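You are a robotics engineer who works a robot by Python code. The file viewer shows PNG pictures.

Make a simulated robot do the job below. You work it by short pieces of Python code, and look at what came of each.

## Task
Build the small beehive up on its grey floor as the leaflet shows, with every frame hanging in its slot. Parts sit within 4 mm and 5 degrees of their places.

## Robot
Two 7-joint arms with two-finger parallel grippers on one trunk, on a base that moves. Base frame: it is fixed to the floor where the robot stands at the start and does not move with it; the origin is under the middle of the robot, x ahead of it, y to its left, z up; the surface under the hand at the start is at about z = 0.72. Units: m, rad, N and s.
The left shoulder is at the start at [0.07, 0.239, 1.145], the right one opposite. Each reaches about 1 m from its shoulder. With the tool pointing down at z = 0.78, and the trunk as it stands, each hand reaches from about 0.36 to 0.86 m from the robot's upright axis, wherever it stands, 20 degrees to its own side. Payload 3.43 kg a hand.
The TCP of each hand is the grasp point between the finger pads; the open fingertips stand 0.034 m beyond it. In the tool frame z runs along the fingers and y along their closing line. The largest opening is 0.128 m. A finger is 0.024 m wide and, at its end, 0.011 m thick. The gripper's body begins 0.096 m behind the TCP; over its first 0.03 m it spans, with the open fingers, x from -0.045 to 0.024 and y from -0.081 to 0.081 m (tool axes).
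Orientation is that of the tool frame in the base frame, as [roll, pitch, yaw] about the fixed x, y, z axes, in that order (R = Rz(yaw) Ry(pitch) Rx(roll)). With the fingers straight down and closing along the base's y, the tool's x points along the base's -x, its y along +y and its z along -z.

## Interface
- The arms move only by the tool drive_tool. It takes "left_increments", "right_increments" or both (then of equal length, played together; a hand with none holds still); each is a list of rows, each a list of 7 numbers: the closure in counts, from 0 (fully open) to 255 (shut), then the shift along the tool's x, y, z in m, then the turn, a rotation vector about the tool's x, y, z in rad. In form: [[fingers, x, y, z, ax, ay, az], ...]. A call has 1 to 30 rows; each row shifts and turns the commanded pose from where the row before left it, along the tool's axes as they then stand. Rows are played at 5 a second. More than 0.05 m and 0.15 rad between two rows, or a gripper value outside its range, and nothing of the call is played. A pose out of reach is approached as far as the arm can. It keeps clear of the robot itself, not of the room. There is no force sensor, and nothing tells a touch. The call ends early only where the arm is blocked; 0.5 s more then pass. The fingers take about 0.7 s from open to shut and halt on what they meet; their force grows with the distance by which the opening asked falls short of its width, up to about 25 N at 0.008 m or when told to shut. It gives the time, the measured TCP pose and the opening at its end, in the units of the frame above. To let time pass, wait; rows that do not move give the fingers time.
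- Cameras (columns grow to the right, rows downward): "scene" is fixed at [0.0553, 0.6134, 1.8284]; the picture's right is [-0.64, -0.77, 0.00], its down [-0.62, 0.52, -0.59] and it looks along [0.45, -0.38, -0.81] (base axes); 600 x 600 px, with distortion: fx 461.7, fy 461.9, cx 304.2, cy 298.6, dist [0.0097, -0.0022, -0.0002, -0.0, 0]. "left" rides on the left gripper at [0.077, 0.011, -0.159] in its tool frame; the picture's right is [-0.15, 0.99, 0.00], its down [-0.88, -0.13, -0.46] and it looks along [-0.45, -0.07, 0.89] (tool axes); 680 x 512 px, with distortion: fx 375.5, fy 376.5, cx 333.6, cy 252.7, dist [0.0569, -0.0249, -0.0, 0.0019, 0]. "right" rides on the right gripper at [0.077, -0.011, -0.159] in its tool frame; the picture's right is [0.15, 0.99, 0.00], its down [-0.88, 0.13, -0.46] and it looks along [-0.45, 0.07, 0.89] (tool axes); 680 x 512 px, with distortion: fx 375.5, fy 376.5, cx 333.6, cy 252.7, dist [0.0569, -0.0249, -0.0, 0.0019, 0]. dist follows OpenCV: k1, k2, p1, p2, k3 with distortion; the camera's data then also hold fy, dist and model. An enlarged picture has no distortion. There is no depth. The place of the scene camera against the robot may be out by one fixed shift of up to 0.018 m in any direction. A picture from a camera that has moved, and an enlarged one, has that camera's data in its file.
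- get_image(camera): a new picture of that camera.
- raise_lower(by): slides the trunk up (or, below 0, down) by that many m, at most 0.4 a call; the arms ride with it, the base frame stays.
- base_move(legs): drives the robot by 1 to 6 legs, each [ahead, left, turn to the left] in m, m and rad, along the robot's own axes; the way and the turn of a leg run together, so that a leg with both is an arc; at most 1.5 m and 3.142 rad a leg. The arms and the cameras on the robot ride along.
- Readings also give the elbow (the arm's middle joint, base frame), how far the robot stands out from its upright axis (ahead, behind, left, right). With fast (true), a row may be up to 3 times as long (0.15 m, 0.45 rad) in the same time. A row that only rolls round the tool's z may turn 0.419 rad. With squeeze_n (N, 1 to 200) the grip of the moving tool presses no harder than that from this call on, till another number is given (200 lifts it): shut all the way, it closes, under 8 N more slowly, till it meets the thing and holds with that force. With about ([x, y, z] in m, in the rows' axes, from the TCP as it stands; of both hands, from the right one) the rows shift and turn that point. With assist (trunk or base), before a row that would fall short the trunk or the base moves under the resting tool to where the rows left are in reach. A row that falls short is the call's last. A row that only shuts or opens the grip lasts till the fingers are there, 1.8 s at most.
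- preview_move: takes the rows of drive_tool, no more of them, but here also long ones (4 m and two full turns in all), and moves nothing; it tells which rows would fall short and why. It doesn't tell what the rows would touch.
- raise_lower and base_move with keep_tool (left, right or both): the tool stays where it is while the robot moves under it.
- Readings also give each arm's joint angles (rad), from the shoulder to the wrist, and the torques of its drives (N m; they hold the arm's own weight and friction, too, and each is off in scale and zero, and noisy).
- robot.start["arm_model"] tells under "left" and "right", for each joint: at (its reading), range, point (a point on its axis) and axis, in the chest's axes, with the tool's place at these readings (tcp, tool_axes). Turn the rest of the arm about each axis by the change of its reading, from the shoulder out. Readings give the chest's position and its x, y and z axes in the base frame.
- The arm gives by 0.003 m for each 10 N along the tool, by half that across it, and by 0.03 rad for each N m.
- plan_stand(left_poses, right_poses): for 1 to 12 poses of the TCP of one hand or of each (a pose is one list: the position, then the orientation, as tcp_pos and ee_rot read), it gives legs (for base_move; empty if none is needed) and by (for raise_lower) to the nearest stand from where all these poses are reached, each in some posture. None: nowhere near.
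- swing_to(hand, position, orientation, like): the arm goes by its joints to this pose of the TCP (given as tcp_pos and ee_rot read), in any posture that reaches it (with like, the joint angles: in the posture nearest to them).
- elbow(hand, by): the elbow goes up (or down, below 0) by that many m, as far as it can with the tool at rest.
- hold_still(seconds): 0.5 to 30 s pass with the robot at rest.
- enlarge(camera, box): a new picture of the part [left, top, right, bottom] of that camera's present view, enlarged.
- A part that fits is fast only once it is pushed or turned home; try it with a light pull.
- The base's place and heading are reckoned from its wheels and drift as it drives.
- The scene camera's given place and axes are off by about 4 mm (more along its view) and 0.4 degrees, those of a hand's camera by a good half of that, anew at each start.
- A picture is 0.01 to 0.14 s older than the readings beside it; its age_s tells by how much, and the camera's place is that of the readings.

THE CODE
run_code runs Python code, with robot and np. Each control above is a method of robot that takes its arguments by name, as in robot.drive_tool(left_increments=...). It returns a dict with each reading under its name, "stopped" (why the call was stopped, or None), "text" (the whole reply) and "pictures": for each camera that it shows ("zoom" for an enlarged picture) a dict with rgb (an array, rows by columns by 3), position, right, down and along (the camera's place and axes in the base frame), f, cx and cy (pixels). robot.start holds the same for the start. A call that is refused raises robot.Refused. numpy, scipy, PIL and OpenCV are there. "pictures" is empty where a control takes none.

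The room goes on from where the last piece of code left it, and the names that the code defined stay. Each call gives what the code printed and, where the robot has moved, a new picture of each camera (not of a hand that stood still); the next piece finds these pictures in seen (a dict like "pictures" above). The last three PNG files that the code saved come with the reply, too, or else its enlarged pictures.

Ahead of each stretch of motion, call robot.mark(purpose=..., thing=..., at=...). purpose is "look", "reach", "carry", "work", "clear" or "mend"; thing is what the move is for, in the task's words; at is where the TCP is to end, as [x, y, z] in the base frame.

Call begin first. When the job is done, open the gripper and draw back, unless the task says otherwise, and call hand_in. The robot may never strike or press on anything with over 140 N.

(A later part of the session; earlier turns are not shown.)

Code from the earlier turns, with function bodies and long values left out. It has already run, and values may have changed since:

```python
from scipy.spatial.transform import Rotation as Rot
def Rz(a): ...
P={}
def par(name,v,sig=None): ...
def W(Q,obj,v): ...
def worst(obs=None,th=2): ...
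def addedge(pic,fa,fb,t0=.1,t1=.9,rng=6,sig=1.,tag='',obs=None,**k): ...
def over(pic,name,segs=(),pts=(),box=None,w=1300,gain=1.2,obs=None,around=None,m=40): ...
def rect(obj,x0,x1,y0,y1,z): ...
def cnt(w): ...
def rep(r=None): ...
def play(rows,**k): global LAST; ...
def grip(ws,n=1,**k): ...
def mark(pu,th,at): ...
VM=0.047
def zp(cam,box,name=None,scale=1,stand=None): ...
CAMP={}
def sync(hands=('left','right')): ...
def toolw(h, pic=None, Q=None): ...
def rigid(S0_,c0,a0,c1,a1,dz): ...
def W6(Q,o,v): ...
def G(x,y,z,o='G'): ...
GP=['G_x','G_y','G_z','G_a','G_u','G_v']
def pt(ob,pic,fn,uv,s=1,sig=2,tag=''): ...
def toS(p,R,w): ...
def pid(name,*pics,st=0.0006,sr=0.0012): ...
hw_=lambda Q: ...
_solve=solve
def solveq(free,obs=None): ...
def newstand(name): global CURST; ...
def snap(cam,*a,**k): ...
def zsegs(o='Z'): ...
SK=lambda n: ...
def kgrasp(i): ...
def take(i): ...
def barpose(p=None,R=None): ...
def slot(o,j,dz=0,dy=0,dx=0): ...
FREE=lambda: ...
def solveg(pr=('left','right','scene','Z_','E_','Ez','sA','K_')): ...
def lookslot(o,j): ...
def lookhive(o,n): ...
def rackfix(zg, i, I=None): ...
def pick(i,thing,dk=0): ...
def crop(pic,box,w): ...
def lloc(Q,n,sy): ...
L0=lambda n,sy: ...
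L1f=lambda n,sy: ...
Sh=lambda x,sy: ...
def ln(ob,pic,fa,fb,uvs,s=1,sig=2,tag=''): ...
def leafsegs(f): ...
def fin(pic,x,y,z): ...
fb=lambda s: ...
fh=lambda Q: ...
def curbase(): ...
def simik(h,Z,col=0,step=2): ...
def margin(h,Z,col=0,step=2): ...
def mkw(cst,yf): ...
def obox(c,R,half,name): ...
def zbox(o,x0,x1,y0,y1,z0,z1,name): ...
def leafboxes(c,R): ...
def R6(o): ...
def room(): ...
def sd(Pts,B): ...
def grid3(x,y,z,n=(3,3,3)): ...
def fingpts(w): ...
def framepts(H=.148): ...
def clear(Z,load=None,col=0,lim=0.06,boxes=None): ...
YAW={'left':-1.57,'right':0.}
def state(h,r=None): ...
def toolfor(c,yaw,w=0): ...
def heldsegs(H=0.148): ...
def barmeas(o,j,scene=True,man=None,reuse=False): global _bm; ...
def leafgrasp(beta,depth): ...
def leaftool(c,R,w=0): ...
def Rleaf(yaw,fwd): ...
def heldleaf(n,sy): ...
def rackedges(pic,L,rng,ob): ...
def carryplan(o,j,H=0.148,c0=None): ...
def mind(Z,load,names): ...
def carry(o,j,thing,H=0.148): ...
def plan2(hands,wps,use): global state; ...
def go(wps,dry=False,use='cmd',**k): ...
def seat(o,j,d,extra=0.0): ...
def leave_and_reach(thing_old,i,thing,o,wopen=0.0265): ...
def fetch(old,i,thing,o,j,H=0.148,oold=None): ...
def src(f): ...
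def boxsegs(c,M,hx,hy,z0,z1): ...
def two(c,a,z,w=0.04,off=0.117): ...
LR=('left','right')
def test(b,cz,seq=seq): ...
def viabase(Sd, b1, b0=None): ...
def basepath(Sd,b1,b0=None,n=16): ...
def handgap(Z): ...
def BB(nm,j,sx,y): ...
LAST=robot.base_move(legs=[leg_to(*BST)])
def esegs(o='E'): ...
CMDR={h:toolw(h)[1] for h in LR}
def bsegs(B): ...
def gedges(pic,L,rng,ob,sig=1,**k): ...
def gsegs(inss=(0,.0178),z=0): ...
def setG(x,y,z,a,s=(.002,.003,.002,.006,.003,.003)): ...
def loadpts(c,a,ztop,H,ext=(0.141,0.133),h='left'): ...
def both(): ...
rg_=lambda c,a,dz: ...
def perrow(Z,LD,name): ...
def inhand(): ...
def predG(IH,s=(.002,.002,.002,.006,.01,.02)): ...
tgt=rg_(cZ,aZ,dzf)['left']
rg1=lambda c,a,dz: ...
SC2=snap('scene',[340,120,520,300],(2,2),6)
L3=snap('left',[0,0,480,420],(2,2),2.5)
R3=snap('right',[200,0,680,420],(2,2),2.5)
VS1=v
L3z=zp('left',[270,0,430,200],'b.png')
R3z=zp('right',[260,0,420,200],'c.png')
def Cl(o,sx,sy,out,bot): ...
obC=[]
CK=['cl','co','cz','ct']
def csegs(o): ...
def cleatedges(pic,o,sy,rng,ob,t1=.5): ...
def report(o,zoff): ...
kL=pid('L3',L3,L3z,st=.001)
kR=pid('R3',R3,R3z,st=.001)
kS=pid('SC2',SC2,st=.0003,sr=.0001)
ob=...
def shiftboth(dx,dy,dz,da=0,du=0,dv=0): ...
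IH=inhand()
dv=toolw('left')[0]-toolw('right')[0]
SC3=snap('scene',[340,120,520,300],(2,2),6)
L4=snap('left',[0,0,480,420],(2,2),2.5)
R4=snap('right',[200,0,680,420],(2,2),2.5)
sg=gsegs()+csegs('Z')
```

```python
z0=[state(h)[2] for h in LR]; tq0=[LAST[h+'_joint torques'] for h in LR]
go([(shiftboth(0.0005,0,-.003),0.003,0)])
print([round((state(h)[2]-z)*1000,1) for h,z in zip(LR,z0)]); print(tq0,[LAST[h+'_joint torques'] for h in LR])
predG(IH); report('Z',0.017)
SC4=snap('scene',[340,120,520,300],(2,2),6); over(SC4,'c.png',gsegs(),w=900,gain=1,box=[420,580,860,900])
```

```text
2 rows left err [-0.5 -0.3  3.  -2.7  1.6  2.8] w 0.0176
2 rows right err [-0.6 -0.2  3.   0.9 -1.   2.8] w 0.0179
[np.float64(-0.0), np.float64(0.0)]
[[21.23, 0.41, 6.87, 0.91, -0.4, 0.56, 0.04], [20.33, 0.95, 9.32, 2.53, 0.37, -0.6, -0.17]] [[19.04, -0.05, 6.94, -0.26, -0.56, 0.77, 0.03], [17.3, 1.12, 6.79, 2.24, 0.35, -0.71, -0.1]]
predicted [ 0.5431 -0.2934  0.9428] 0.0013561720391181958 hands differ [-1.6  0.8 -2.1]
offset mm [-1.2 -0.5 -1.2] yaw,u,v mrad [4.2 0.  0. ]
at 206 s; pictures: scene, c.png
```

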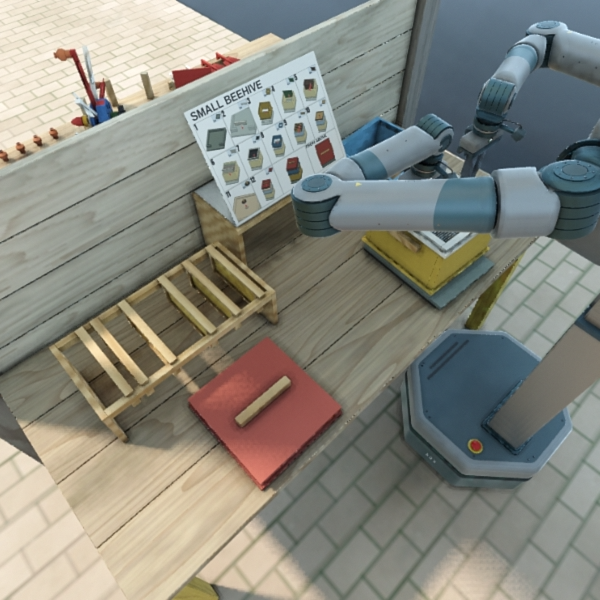

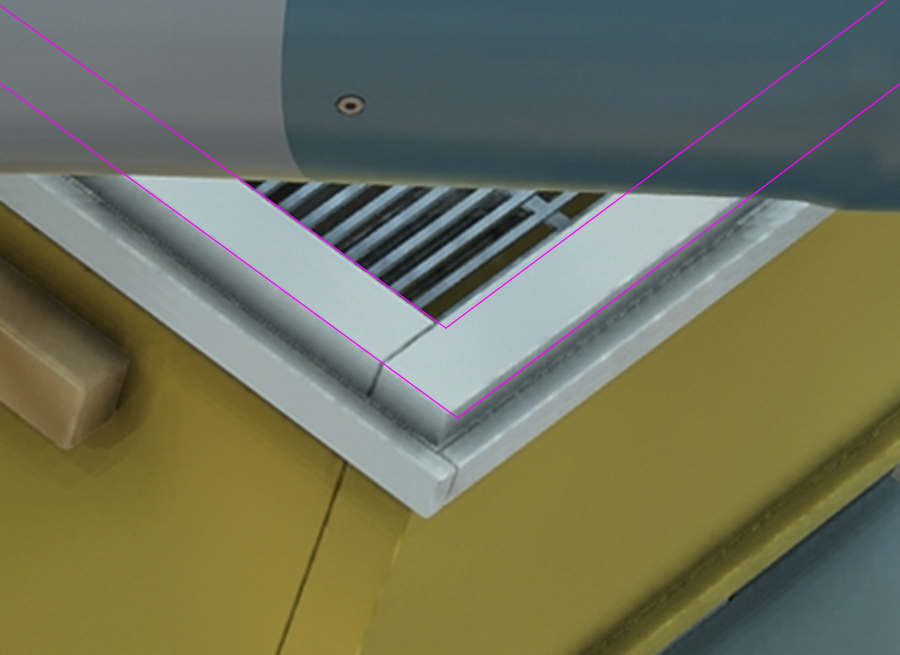

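```python
HIVETOP=0.943; STACKTOP=0.840; EXC_TOP=0.9428
cB=np.array([0.8899,-0.4676]); aB=0.1229
s1=both()
def addz(Sd,dz,w): 
    out={h:s.copy() for h,s in Sd.items()}
    for h in out: out[h][2]+=dz; out[h][6]=w
    return out
gB=two(cB,aB,0.840+0.010,0.038)
w=[(addz(s1,0.045,0.03),0.025,0.02),(two(np.array([.70,-.43]),.06,1.03,0.038),VM,0.08),(two(cB-[.015,0],aB,0.985,0.038),VM,0.05),(two(cB,aB,0.840+0.034+0.014,0.038),0.03,0)]
rows,Z=go(w,dry=True)
for c in(0,1): clear(Z,None,c,.1); print(margin(LR[c],Z,c))
print(perrow(Z,fingpts(.038),'hive'))
assert mind(Z,None,('leaflet','leaflet base','shelf','wall'))>0.035
mark('clear','excluder',s1['left'][:3]+[0,0,.045])
play({h:[[cnt(0.03),0,0,-0.0025,0,0,0],[cnt(0.03),0,0,0,0,0,0]] for h in LR}); sync(); print([LAST[h+'_grip_width'] for h in LR])
mark('reach','blue box',gB['left']); go(w)
SC5=snap('scene',[340,120,520,300],(2,2),6); setG(P['Z_x'],P['Z_y'],EXC_TOP,P['Z_a'],(.002,.002,.003,.01,.03,.03)); over(SC5,'c.png',gsegs(),w=1100,gain=1)
```

```text
15 rows; every row is in reach
15 rows; clearance: fingers-hive -7@0, fingers-shelf 84@10, fingers-leaflet 88@10, hand-leaflet 43@12, fingers-leaflet base 89@10, fingers-stack 14@15, hand-leaflet base 59@15, hand-shelf 61@15
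(np.float64(0.1), np.float64(0.0), np.float64(1.18), array([ 1.33,  0.  , -1.57,  0.85,  1.4 , -1.41,  0.95]))
15 rows; clearance: fingers-hive -6@0, fingers-stack 14@15
(np.float64(0.17), np.float64(0.0), np.float64(1.19), array([ 1.32,  0.48, -1.54,  1.04, -1.72,  1.39, -2.66]))
[ -7.   8.  31.  41.  44.  47.  49.  47.  55.  83. 118. 148. 163. 169. 173. 175.]
[0.0299, 0.0297]
15 rows left err [ 1.5  0.5  1.5 -0.5 -4.8 -6.1] w 0.0375
15 rows right err [-1.3 -0.2  0.5  0.2 -5.9 -2.2] w 0.0379
at 211 s; pictures: scene, right, left, c.png
```

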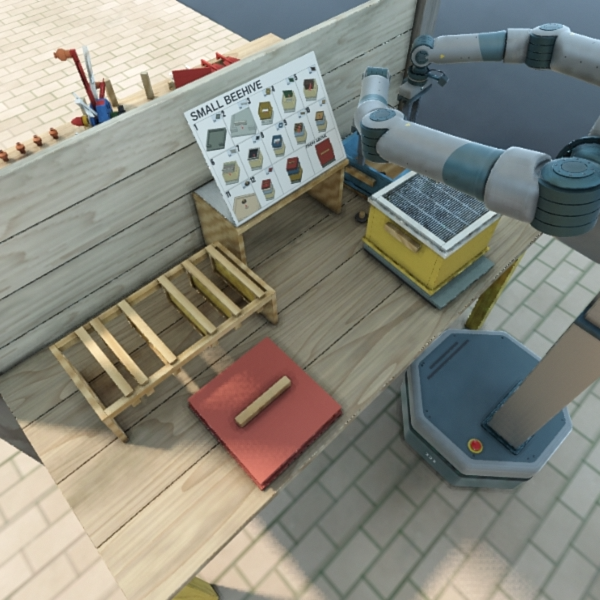

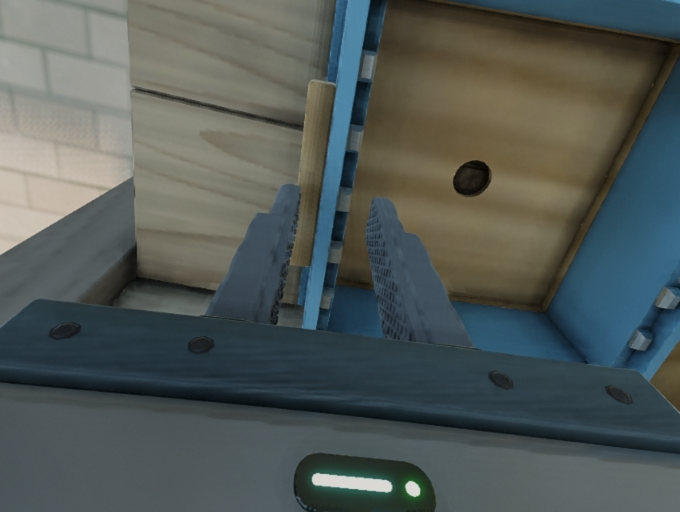

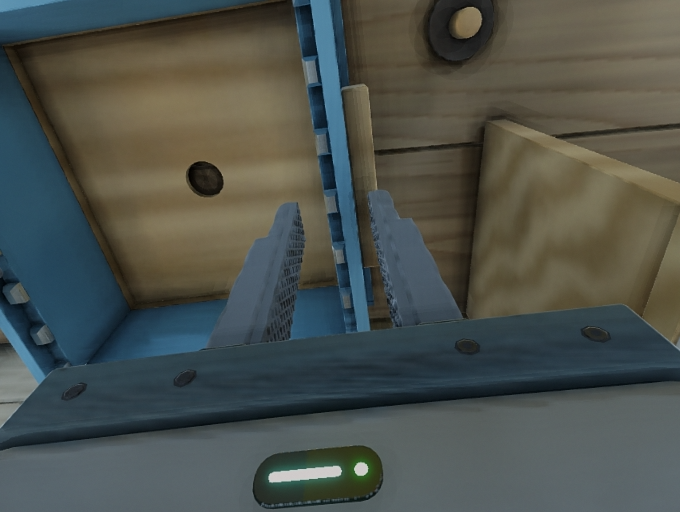

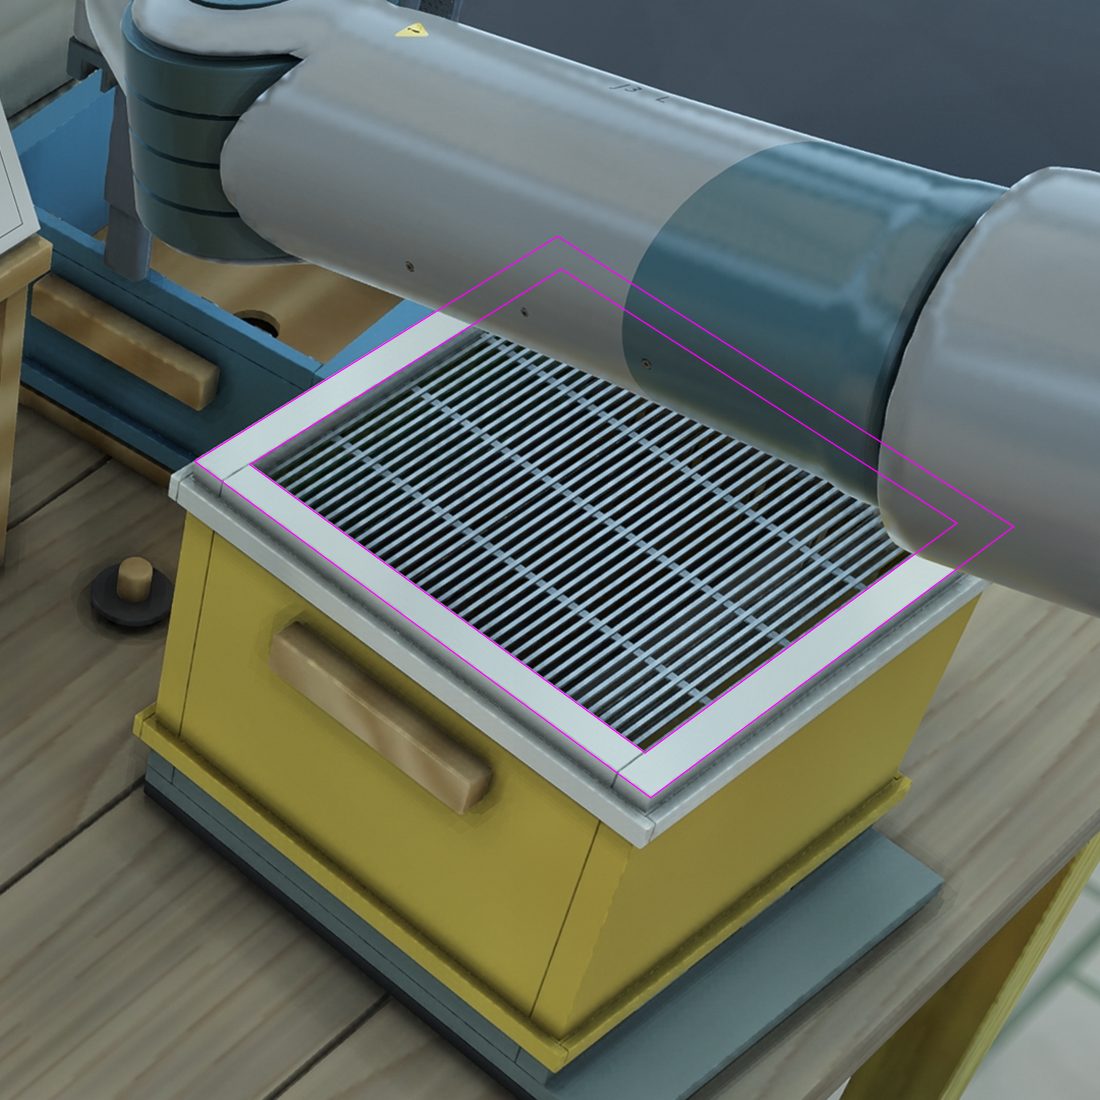

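```python
setG(P['Z_x'],P['Z_y'],EXC_TOP,P['Z_a'],(.0015,.0015,.001,.008,.02,.02))
ob=[]; gedges(SC5,[('F',0,0,.25,.97),('L',0,0,.03,.97),('B',0,0,.4,.97),('L',.0178,0,.03,.97),('F',.0178,0,.25,.9)],4,ob)
solveq(GP,ob); worst(ob); report('Z',0.016)
for k in'xyza': par('X_'+k,P['G_'+k])
L5=snap('left',[0,0,480,420],(2,2),2.5); R5=snap('right',[200,0,680,420],(2,2),2.5)
def gsegsB():
    out=gsegs((0,)); a,b=P['hx']-.0178,P['hy']-.0089; C=[G(x,y,0)(P) for x,y in((-a,-b),(a,-b),(a,b),(-a,b))]; out+=[(C[i],C[(i+1)%4]) for i in range(4)]
    for sy in(-1,1): out+=[(GC(-1,sy,1,0)(P),GC(1,sy,1,0)(P)),(GC(-1,sy,0,0)(P),GC(-1,sy,1,0)(P)),(GC(1,sy,0,0)(P),GC(1,sy,1,0)(P))]
    return out
def GC(sx,sy,out,bot): return lambda Q:W6(Q,'G',[sx*Q['cl'],sy*(Q['hy']+out*Q['co']),-Q['cz']-bot*Q['ct']])
P['cl']=0.0598
setG(*cB,0.840,aB,(.003,.003,.002,.008,.001,.001))
over(L5,'a.png',gsegsB(),w=1000,gain=1.4);over(R5,'b.png',gsegsB(),w=1000)
```

```text
rms 0.67 G_x=0.5446; G_y=-0.2929; G_z=0.9430; G_a=-0.0022; G_u=0.0032; G_v=0.0004
offset mm [ 0.3 -0.   0. ] yaw,u,v mrad [0.6 3.2 0.4]
at 211 s; pictures: a.png, b.png
```

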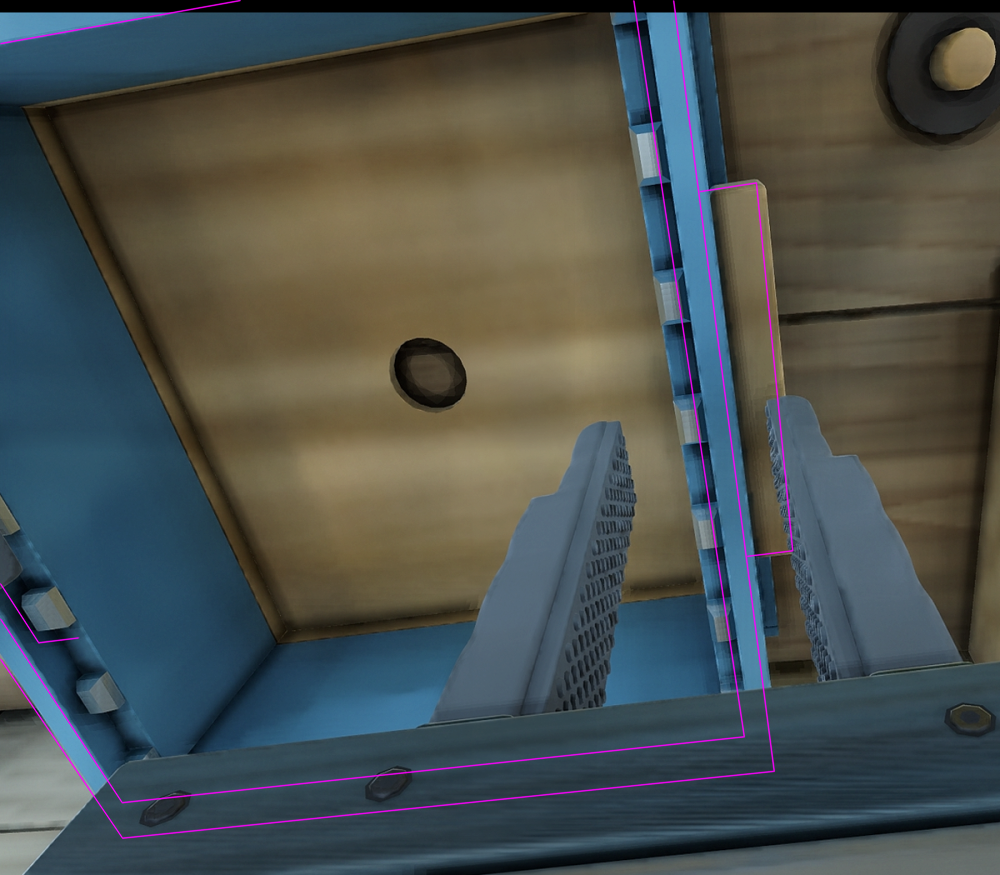

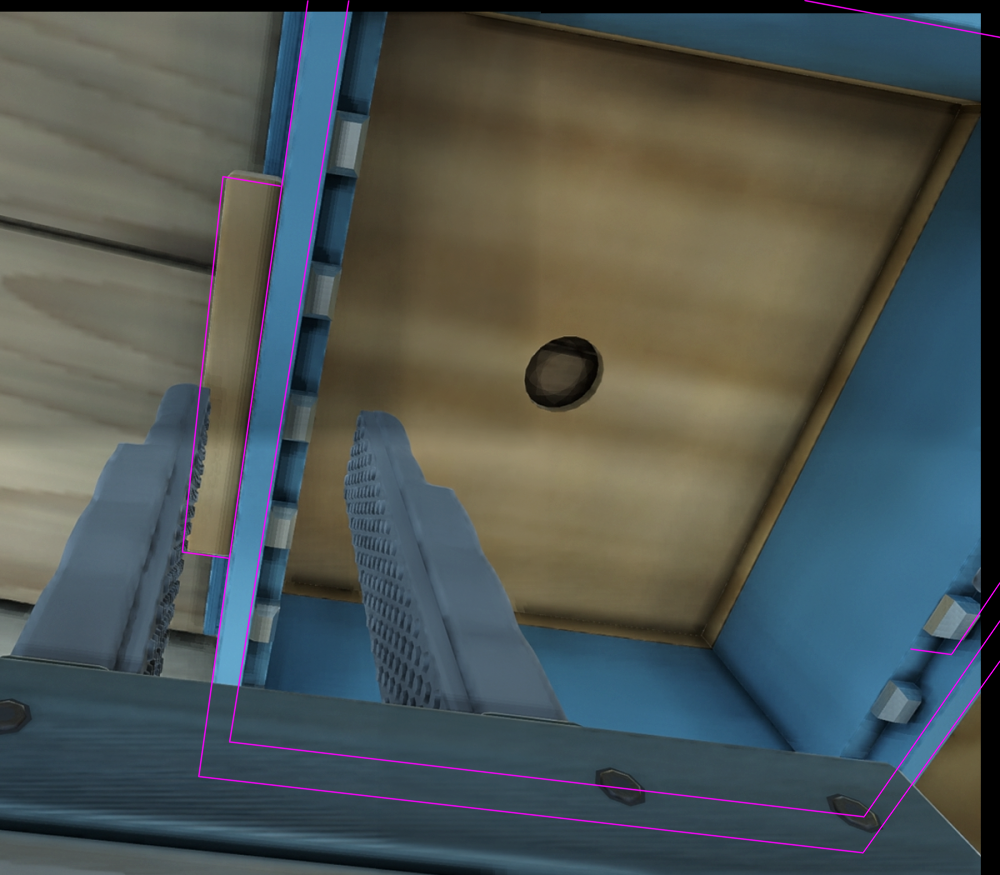

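```python
def boxedges(Lp,Rp,rg,ob):
    gedges(Lp,[('L',0,0,.17,.9),('L',.0089,0,.17,.9),('R',0,0,.78,.92)],rg,ob); gedges(Rp,[('R',0,0,.17,.9),('R',.0089,0,.17,.9),('L',0,0,.8,.92)],rg,ob)
    for pic,sy in((Lp,1),(Rp,-1)):
        addedge(pic,GC(-1,sy,1,0),GC(1,sy,1,0),.04,.45,rg,1,'cleat out',ob)
        addedge(pic,GC(1,sy,0,0),GC(1,sy,1,0),.2,.8,rg,1,'cleat rear',ob,n=6)
    addedge(Lp,G(-P['hx']+.0178,-.02,0),G(-P['hx']+.0178,.03,0),.1,.7,rg,1.5,'front inner',ob)
kL=pid('L5',L5,st=.001); kR=pid('R5',R5,st=.001); P['L5_ty']=-0.0014; P['R5_ty']=0.0012; P['G_y']+=0.0015
for rg in(7,4):
    ob=[]; boxedges(L5,R5,rg,ob); solveq(GP+kL+kR,ob)
worst(ob);print([round(P[k]*1000,1) for k in kL+kR])
over(L5,'a.png',gsegsB(),w=1000,gain=1.4,obs=ob);over(R5,'b.png',gsegsB(),w=1000,obs=ob)
for h in LR: print(h,state(h),toolw(h,L5 if h=='left' else R5)[0],LAST[h+'_tcp_pos'],CAMP[h].get('age_s'))
sync()
for h in LR: print(h,state(h))
```

```text
rms 0.98 G_x=0.8896; G_y=-0.4661; G_z=0.8407; G_a=0.1228; G_u=0.0002; G_v=0.0001
rms 0.62 G_x=0.8897; G_y=-0.4661; G_z=0.8407; G_a=0.1215; G_u=0.0001; G_v=0.0000
[np.float64(-0.3), np.float64(-0.2), np.float64(-0.9), np.float64(0.1), np.float64(-0.5), np.float64(-0.7), np.float64(0.3), np.float64(0.2), np.float64(0.7), np.float64(-0.2), np.float64(0.3), np.float64(0.6)]
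left [ 0.877  -0.351   0.8895  0.1224 -0.0048 -0.0061  0.038 ] [ 0.877  -0.351   0.8895] [0.8764, -0.3409, 0.8893] 0.102
right [ 0.903  -0.5839  0.8885  0.1231 -0.0059 -0.0022  0.038 ] [ 0.903  -0.5839  0.8885] [0.9049, -0.5728, 0.8875] 0.107
left [ 0.877  -0.351   0.8895  0.1224 -0.0048 -0.0061  0.038 ]
right [ 0.903  -0.5839  0.8885  0.1231 -0.0059 -0.0022  0.038 ]
at 211 s; pictures: a.png, b.png
```

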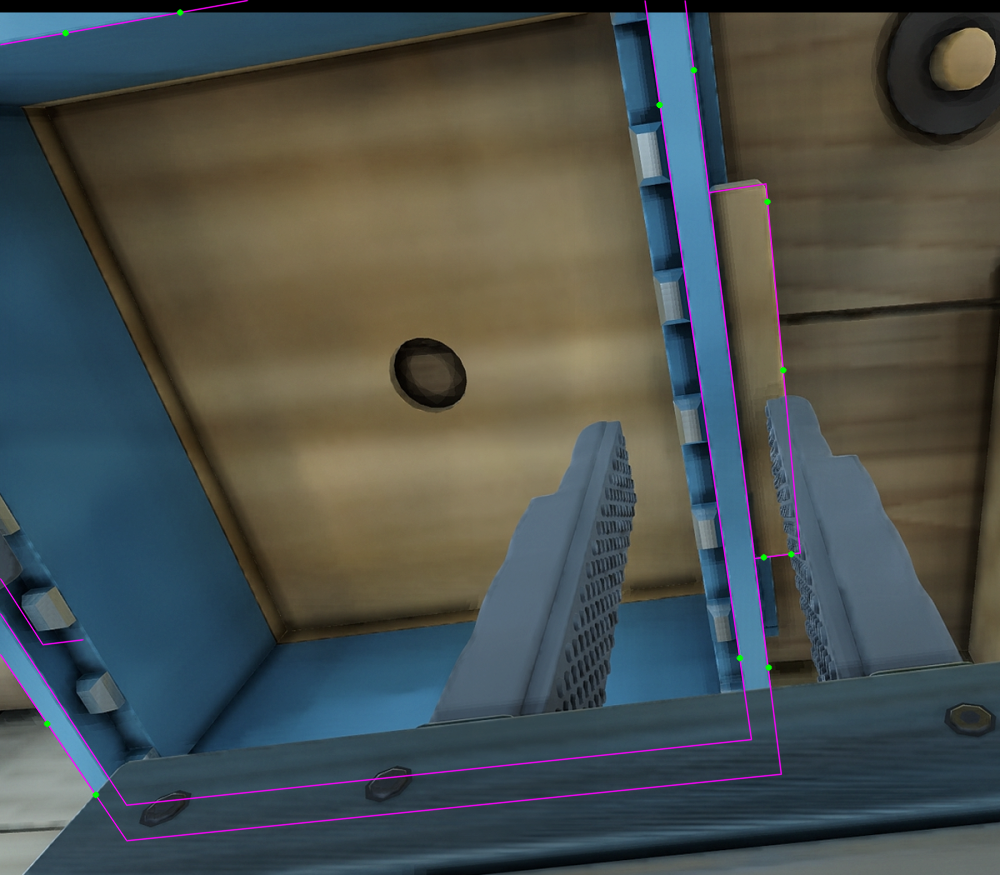

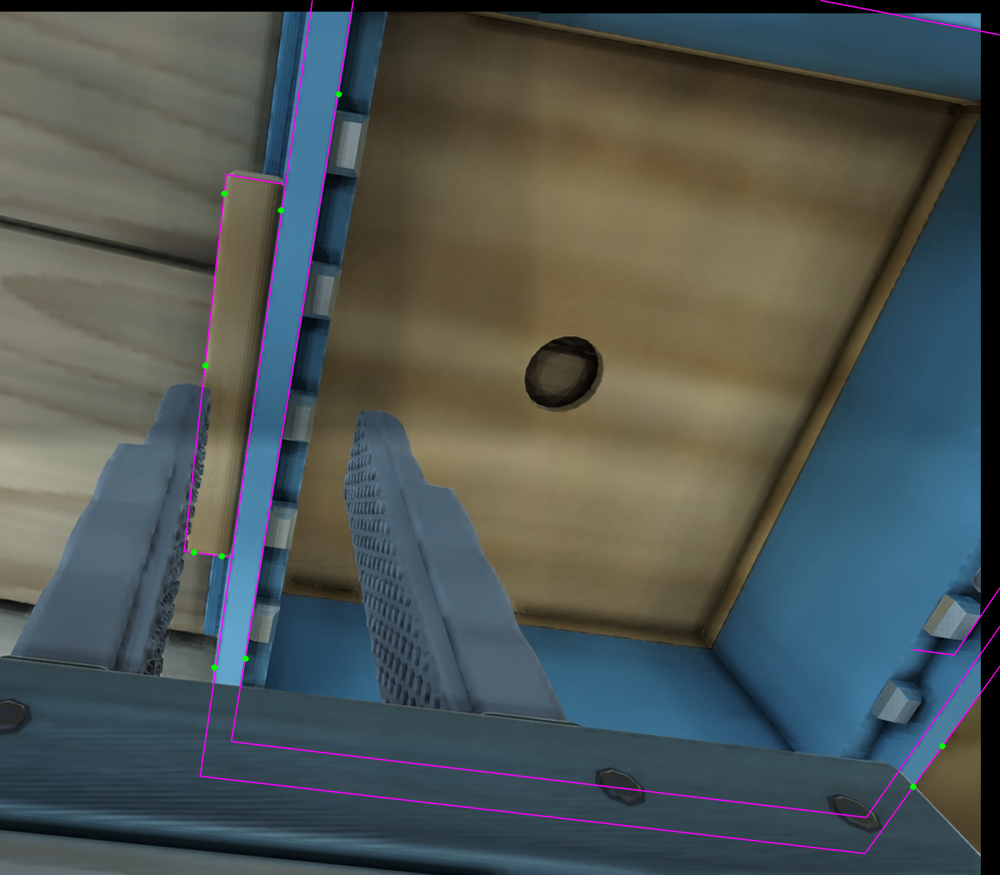

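```python
par('HB',0.102,.01); ob=[]
def GH(x,y): return lambda Q:W6(Q,'G',[x,y,-Q['HB']])
a_,b_=P['hx']-.0178,P['hy']-.0178
addedge(L5,GH(-a_,-b_),GH(a_,-b_),.1,.9,8,1,'Rb',ob); addedge(R5,GH(-a_,b_),GH(a_,b_),.1,.9,8,1,'Lb',ob); addedge(L5,GH(a_,-b_),GH(a_,b_),.05,.45,8,1,'Bb',ob);addedge(R5,GH(a_,-b_),GH(a_,b_),.6,.95,8,1,'Bb',ob)
_solve(['HB'],ob); worst(ob)
HOL_L2=zp('left',[165,138,245,218]); HOL_R2=zp('right',[432,138,512,218])
over(L5,'a.png',[(GH(-a_,-b_)(P),GH(a_,-b_)(P)),(GH(a_,-b_)(P),GH(a_,b_)(P))],w=1000,gain=1.4,obs=ob)
cB=np.array([P['G_x'],P['G_y']]); aB=P['G_a']; zB=P['G_z']
gB=two(cB,aB,zB+0.010,0.038,0.1176)
mark('reach','blue box',gB['left']); go([(gB,0.014,0)])
grip({'left':0,'right':0}); sync()
for h in LR: print(h,((state(h)[:6]-gB[h][:6])*1000).round(1),LAST[h+'_grip_width'])
```

```text
rms 0.9 HB=0.0999(0.2)
4 rows left err [-2.7 -1.2 -0.3  0.4 -6.3 -5.3] w 0.0375
4 rows right err [ 2.8 -0.5 -0.9  2.2 -4.9 -4.7] w 0.0379
{'left': 0.0182, 'right': 0.0176}
left [-1.2 -1.1  0.7  0.3 -2.1  1. ] 0.0182
right [ 3.3 -0.5 -1.2  3.8 -0.3 -3. ] 0.0176
at 213 s; pictures: scene, right, left, a.png
```

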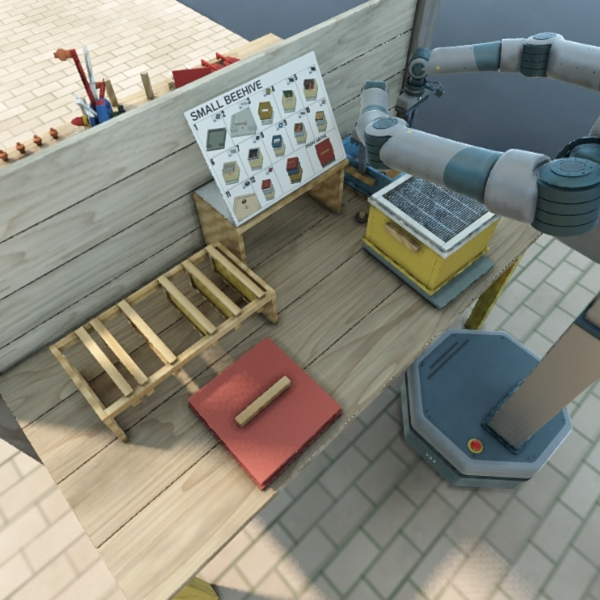

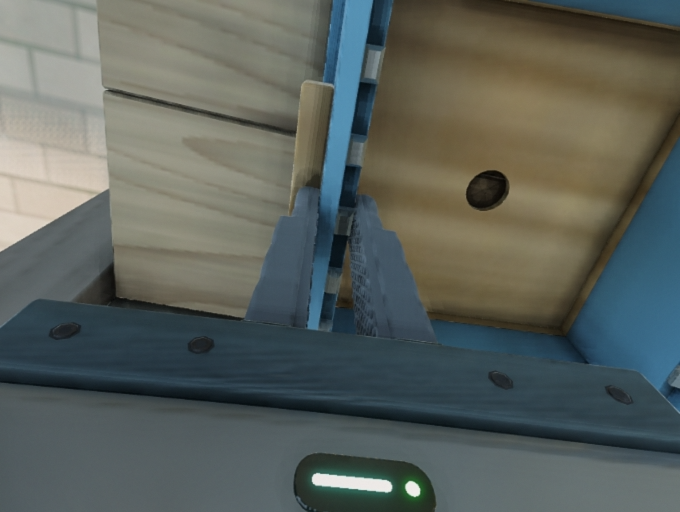

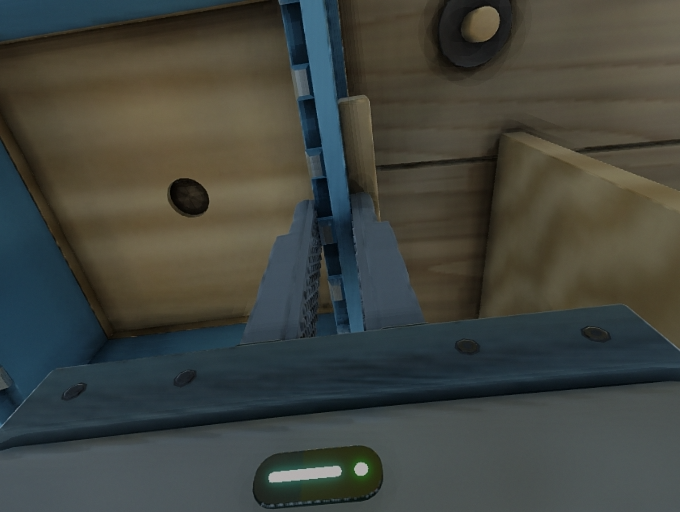

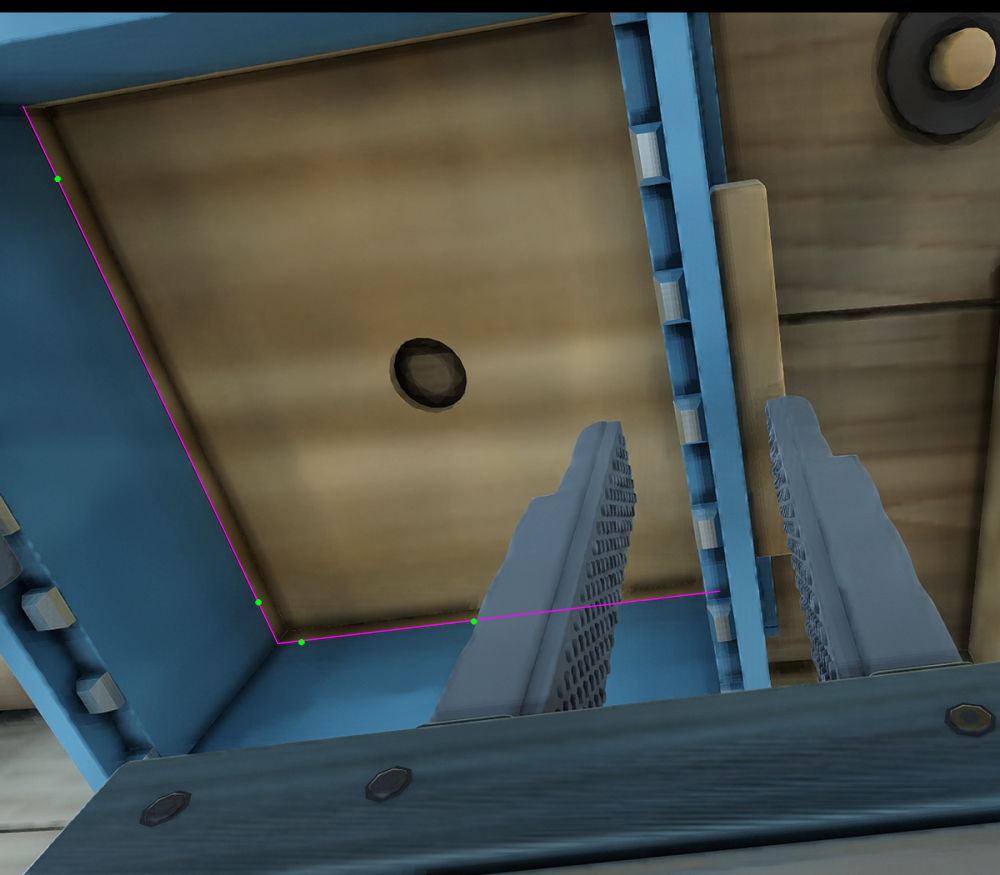

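```python
S0b=both(); cX=np.array([P['X_x'],P['X_y']]); aX=P['X_a']
LD=np.r_[loadpts(cB,aB,zB,0.107),loadpts(cB,aB,zB-.029,0.02,(.06,.142))]
dzf=P['X_z']+0.100-zB
rg_=lambda c,a,dz:rigid(S0b,cB,aB,np.array(c),a,dz)
w=[(rg_(cB,aB,0.02),0.012,0.008),(rg_(cB-[.012,0],aB,dzf+.047),0.04,0.035),(rg_([0.69,-0.44],0.06,dzf+.05),0.04,0.08),(rg_(cX,aX,dzf+0.042),0.035,0.02),(rg_(cX,aX,dzf+0.019),0.015,0)]
rows,Z=go(w,dry=True); STACKTOP=0.70
clear(Z,LD,0,.1); clear(Z,None,1,.1); print(perrow(Z,LD,'hive'))
for c in(0,1): print(margin(LR[c],Z,c))
assert mind(Z,LD,('leaflet','leaflet base','shelf'))>0.035 and perrow(Z,LD,'hive')[:-2].min()>25
STACKTOP=0.741
IH=inhand(); dv=toolw('left')[0]-toolw('right')[0]; IH['da']=P['G_a']-np.arctan2(-dv[0],dv[1])
tgt=rg_(cX,aX,dzf)['left']
```

```text
21 rows; every row is in reach
21 rows; clearance: hand-leaflet 43@4, hand-leaflet base 43@0, hand-shelf 39@0, fingers-table 99@0, load-hive 12@21, load-shelf 72@14, load-wall 21@0, load-stack 33@0, load-table 15@0, load-leaflet base 75@14, load-leaflet 72@13, fingers-hive 96@21
21 rows; clearance: fingers-table 98@0, fingers-hive 94@21
[48. 48. 48. 47. 45. 43. 41. 39. 42. 40. 41. 41. 42. 42. 41. 40. 39. 37. 36. 34. 22. 12.]
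(np.float64(0.09), np.float64(0.0), np.float64(1.16), array([ 1.49,  0.73, -1.39,  2.42,  1.62, -1.7 ,  1.66]))
(np.float64(0.18), np.float64(0.0), np.float64(1.17), array([ 1.55,  0.46, -1.49,  2.34, -1.53,  1.64, -1.23]))
at 213 s; pictures: scene
```

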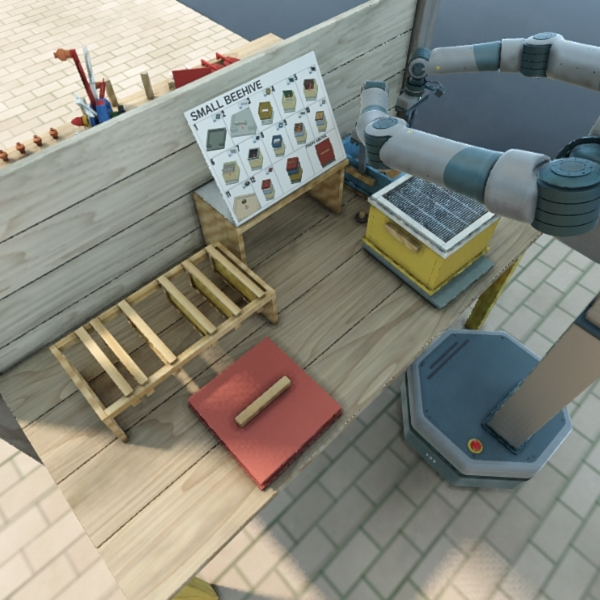

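```python
mark('carry','blue box',tgt); go(w); predG(IH); report('X',0.1)
SC6=snap('scene',[340,100,530,290],(2,2),6); L6=snap('left',[0,0,480,420],(2,2),2.5); R6=snap('right',[200,0,680,420],(2,2),2.5)
sg=gsegsB()+esegs('X')
over(L6,'a.png',sg,w=1000,gain=1.4);over(R6,'b.png',sg,w=1000);over(SC6,'c.png',sg,w=1100,gain=1)
```

```text
21 rows left err [-0.8  0.2 -0.6  7.6 -0.6  2. ] w 0.0
21 rows right err [-1.3 -1.   1.4  1.9  2.1 -1.7] w 0.0
predicted [ 0.5441 -0.2933  1.0624] -0.004652545820775688 hands differ [ 1.3  1.2 -2.1]
offset mm [-0.5 -0.4 19.5] yaw,u,v mrad [-2.4  0.   0. ]
at 218 s; pictures: scene, right, left, a.png, b.png, c.png
```

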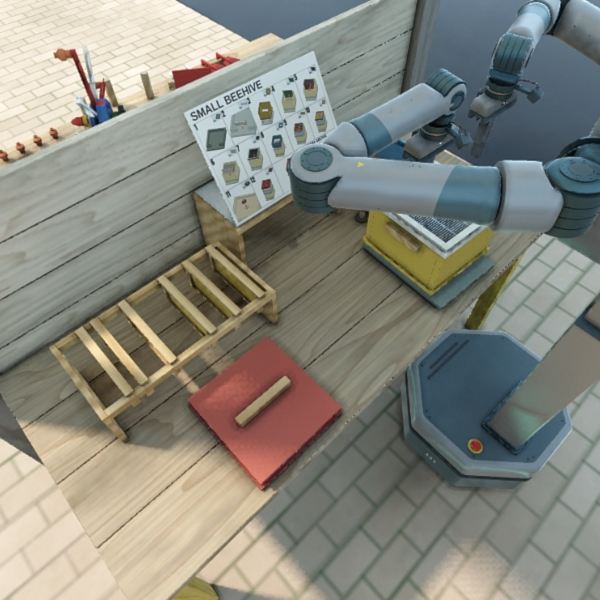

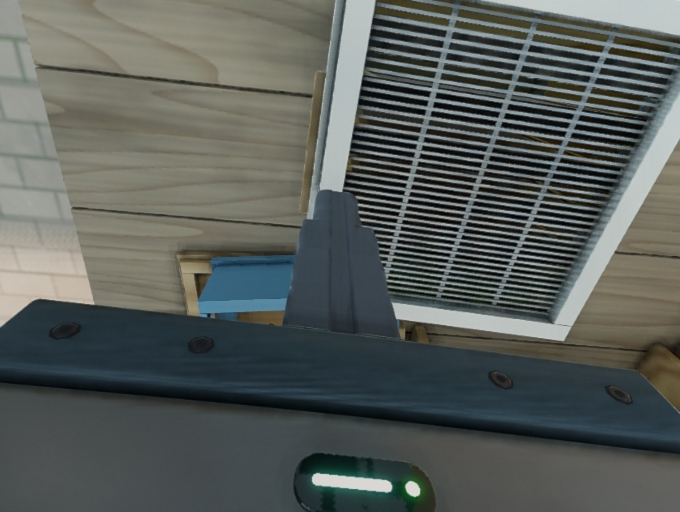

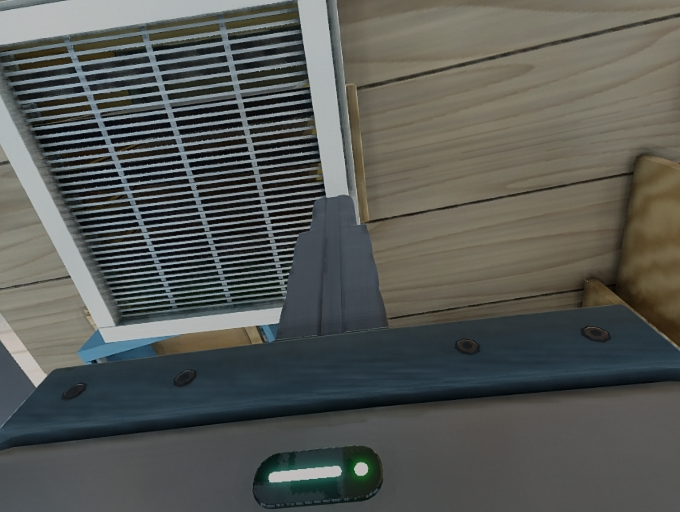

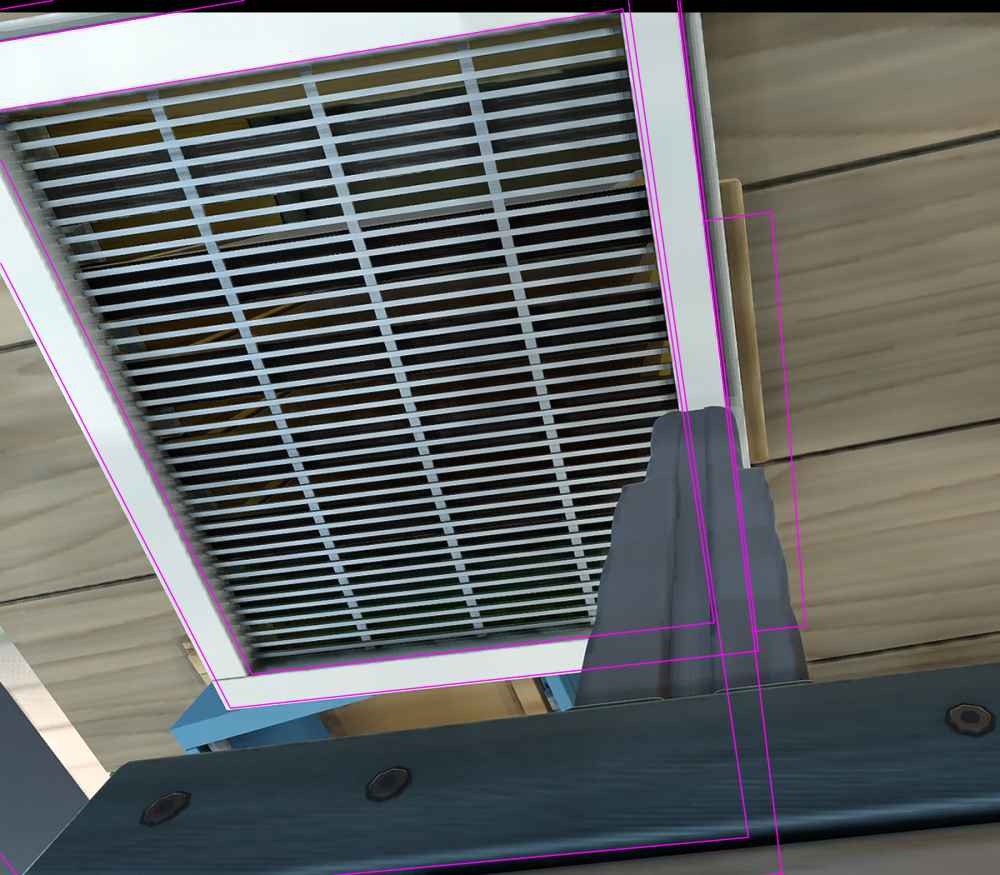

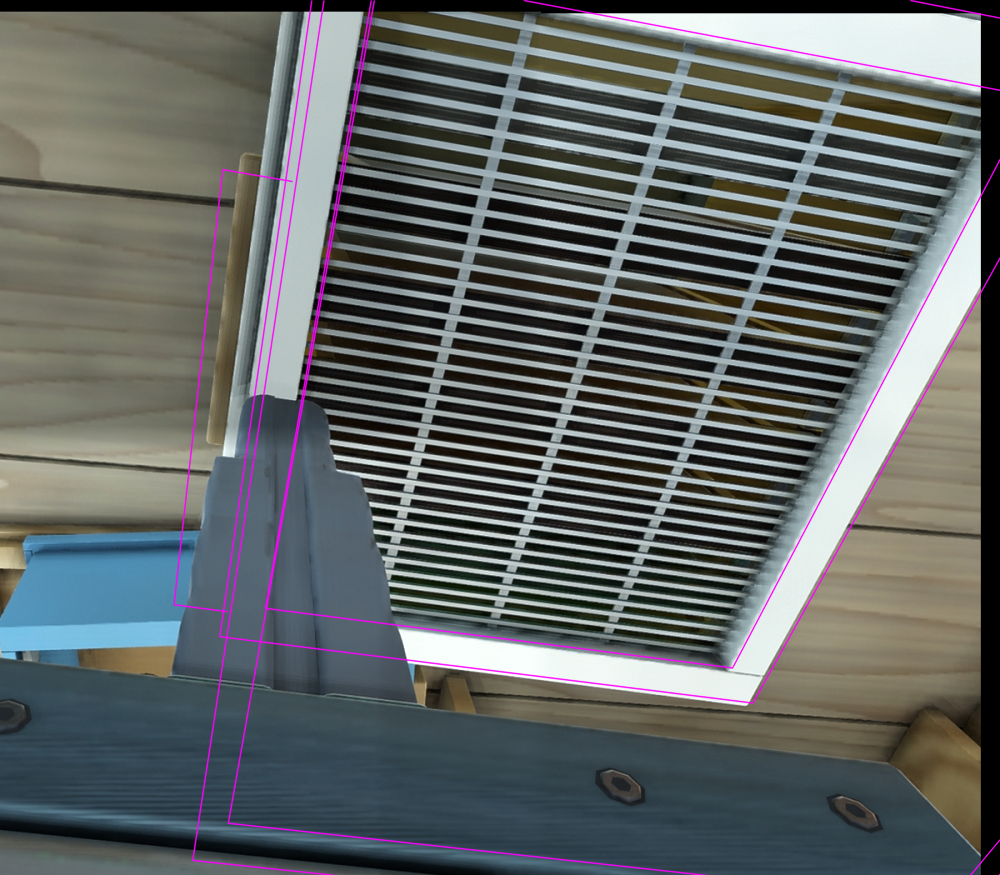

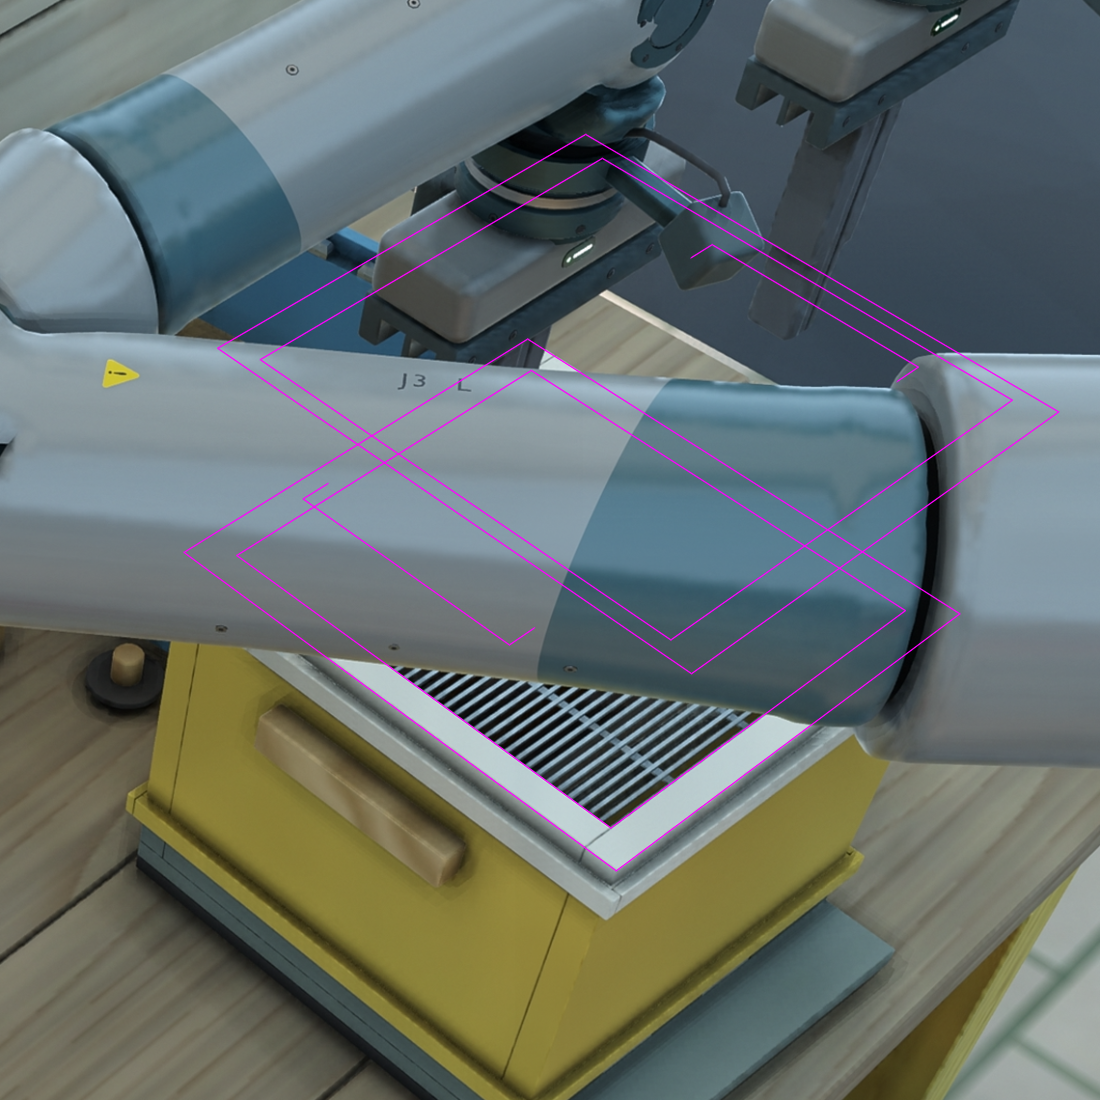

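```python
import linecache
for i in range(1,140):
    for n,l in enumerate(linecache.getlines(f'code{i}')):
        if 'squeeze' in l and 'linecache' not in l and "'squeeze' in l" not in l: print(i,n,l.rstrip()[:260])
zr=zp('right',[150,220,470,360],'a.png'); zl=zp('left',[50,290,320,400],'b.png'); zs=zp('scene',[320,90,440,240],'c.png'); rep()
```

```text
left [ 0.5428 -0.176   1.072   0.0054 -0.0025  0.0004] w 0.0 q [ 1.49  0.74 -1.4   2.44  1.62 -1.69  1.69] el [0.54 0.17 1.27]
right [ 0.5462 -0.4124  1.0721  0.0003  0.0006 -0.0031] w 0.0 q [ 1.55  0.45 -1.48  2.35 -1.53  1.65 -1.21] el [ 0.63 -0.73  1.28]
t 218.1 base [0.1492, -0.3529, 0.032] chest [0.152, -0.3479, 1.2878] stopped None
at 218 s; pictures: a.png, b.png, c.png
```

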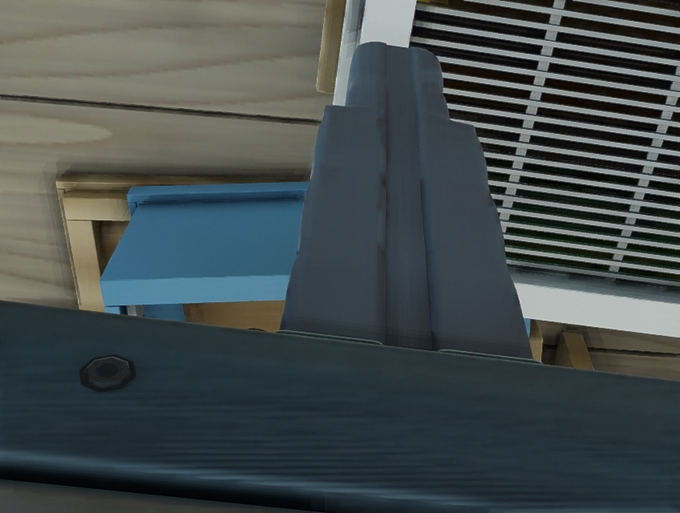

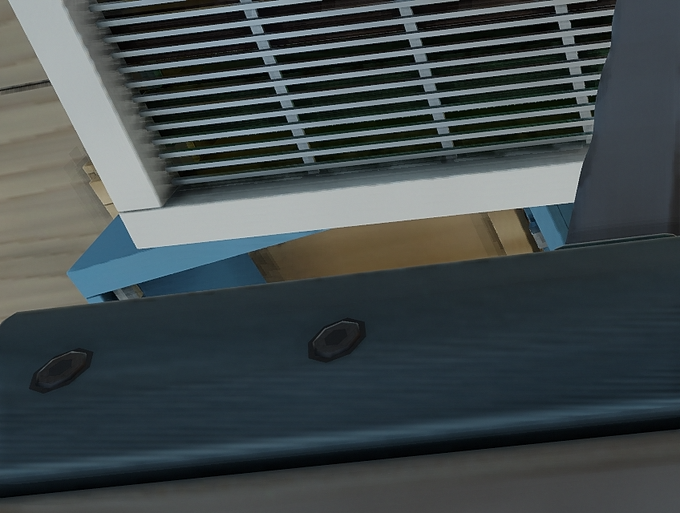

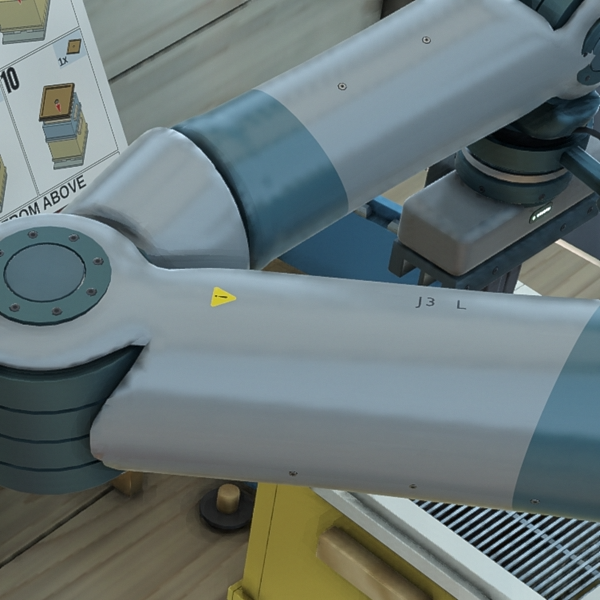

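```python
print('grip counts in the carry',{h:sorted(set(r[0] for r in rows[h])) for h in LR})
STACKTOP=0.86
w=[(two(np.array([.68,-.41]),.06,1.06,0.05),VM,0.05),(two(np.array([.79,-.455]),.12,1.0,0.055),0.04,0)]
rows,Z=go(w,dry=True)
for c in(0,1): clear(Z,None,c,.1)
assert mind(Z,None,('leaflet','leaflet base','shelf','wall','hive'))>0.035
mark('mend','blue box',w[-1][0]['right']); go(w)
L7=snap('left',[20,0,600,380],(2,2),2.5); R7=snap('right',[200,0,680,380],(2,2),2.5); SC7=snap('scene',[300,100,460,260],(2,2),6)
setG(*cB,zB,aB); par('C_x',cB[0]);par('C_y',cB[1]);par('C_a',aB);par('C_z',zB-.1)
sg=esegs('C')
over(L7,'a.png',sg,w=1400,gain=1.4);over(R7,'b.png',sg,w=1200);over(SC7,'c.png',sg,w=1000,gain=1)
```

```text
grip counts in the carry {'left': [255.0], 'right': [255.0]}
10 rows; every row is in reach
10 rows; clearance: fingers-hive 58@7, fingers-shelf 91@10, fingers-leaflet 98@10, fingers-leaflet base 99@10
10 rows; clearance: fingers-hive 90@3
10 rows left err [ 0.9 -1.4  1.6 -3.2  5.2 -1.8] w 0.0539
10 rows right err [ 2.6  1.2  0.9 -3.1  0.1  1.3] w 0.054
at 221 s; pictures: scene, right, left, a.png, b.png, c.png
```

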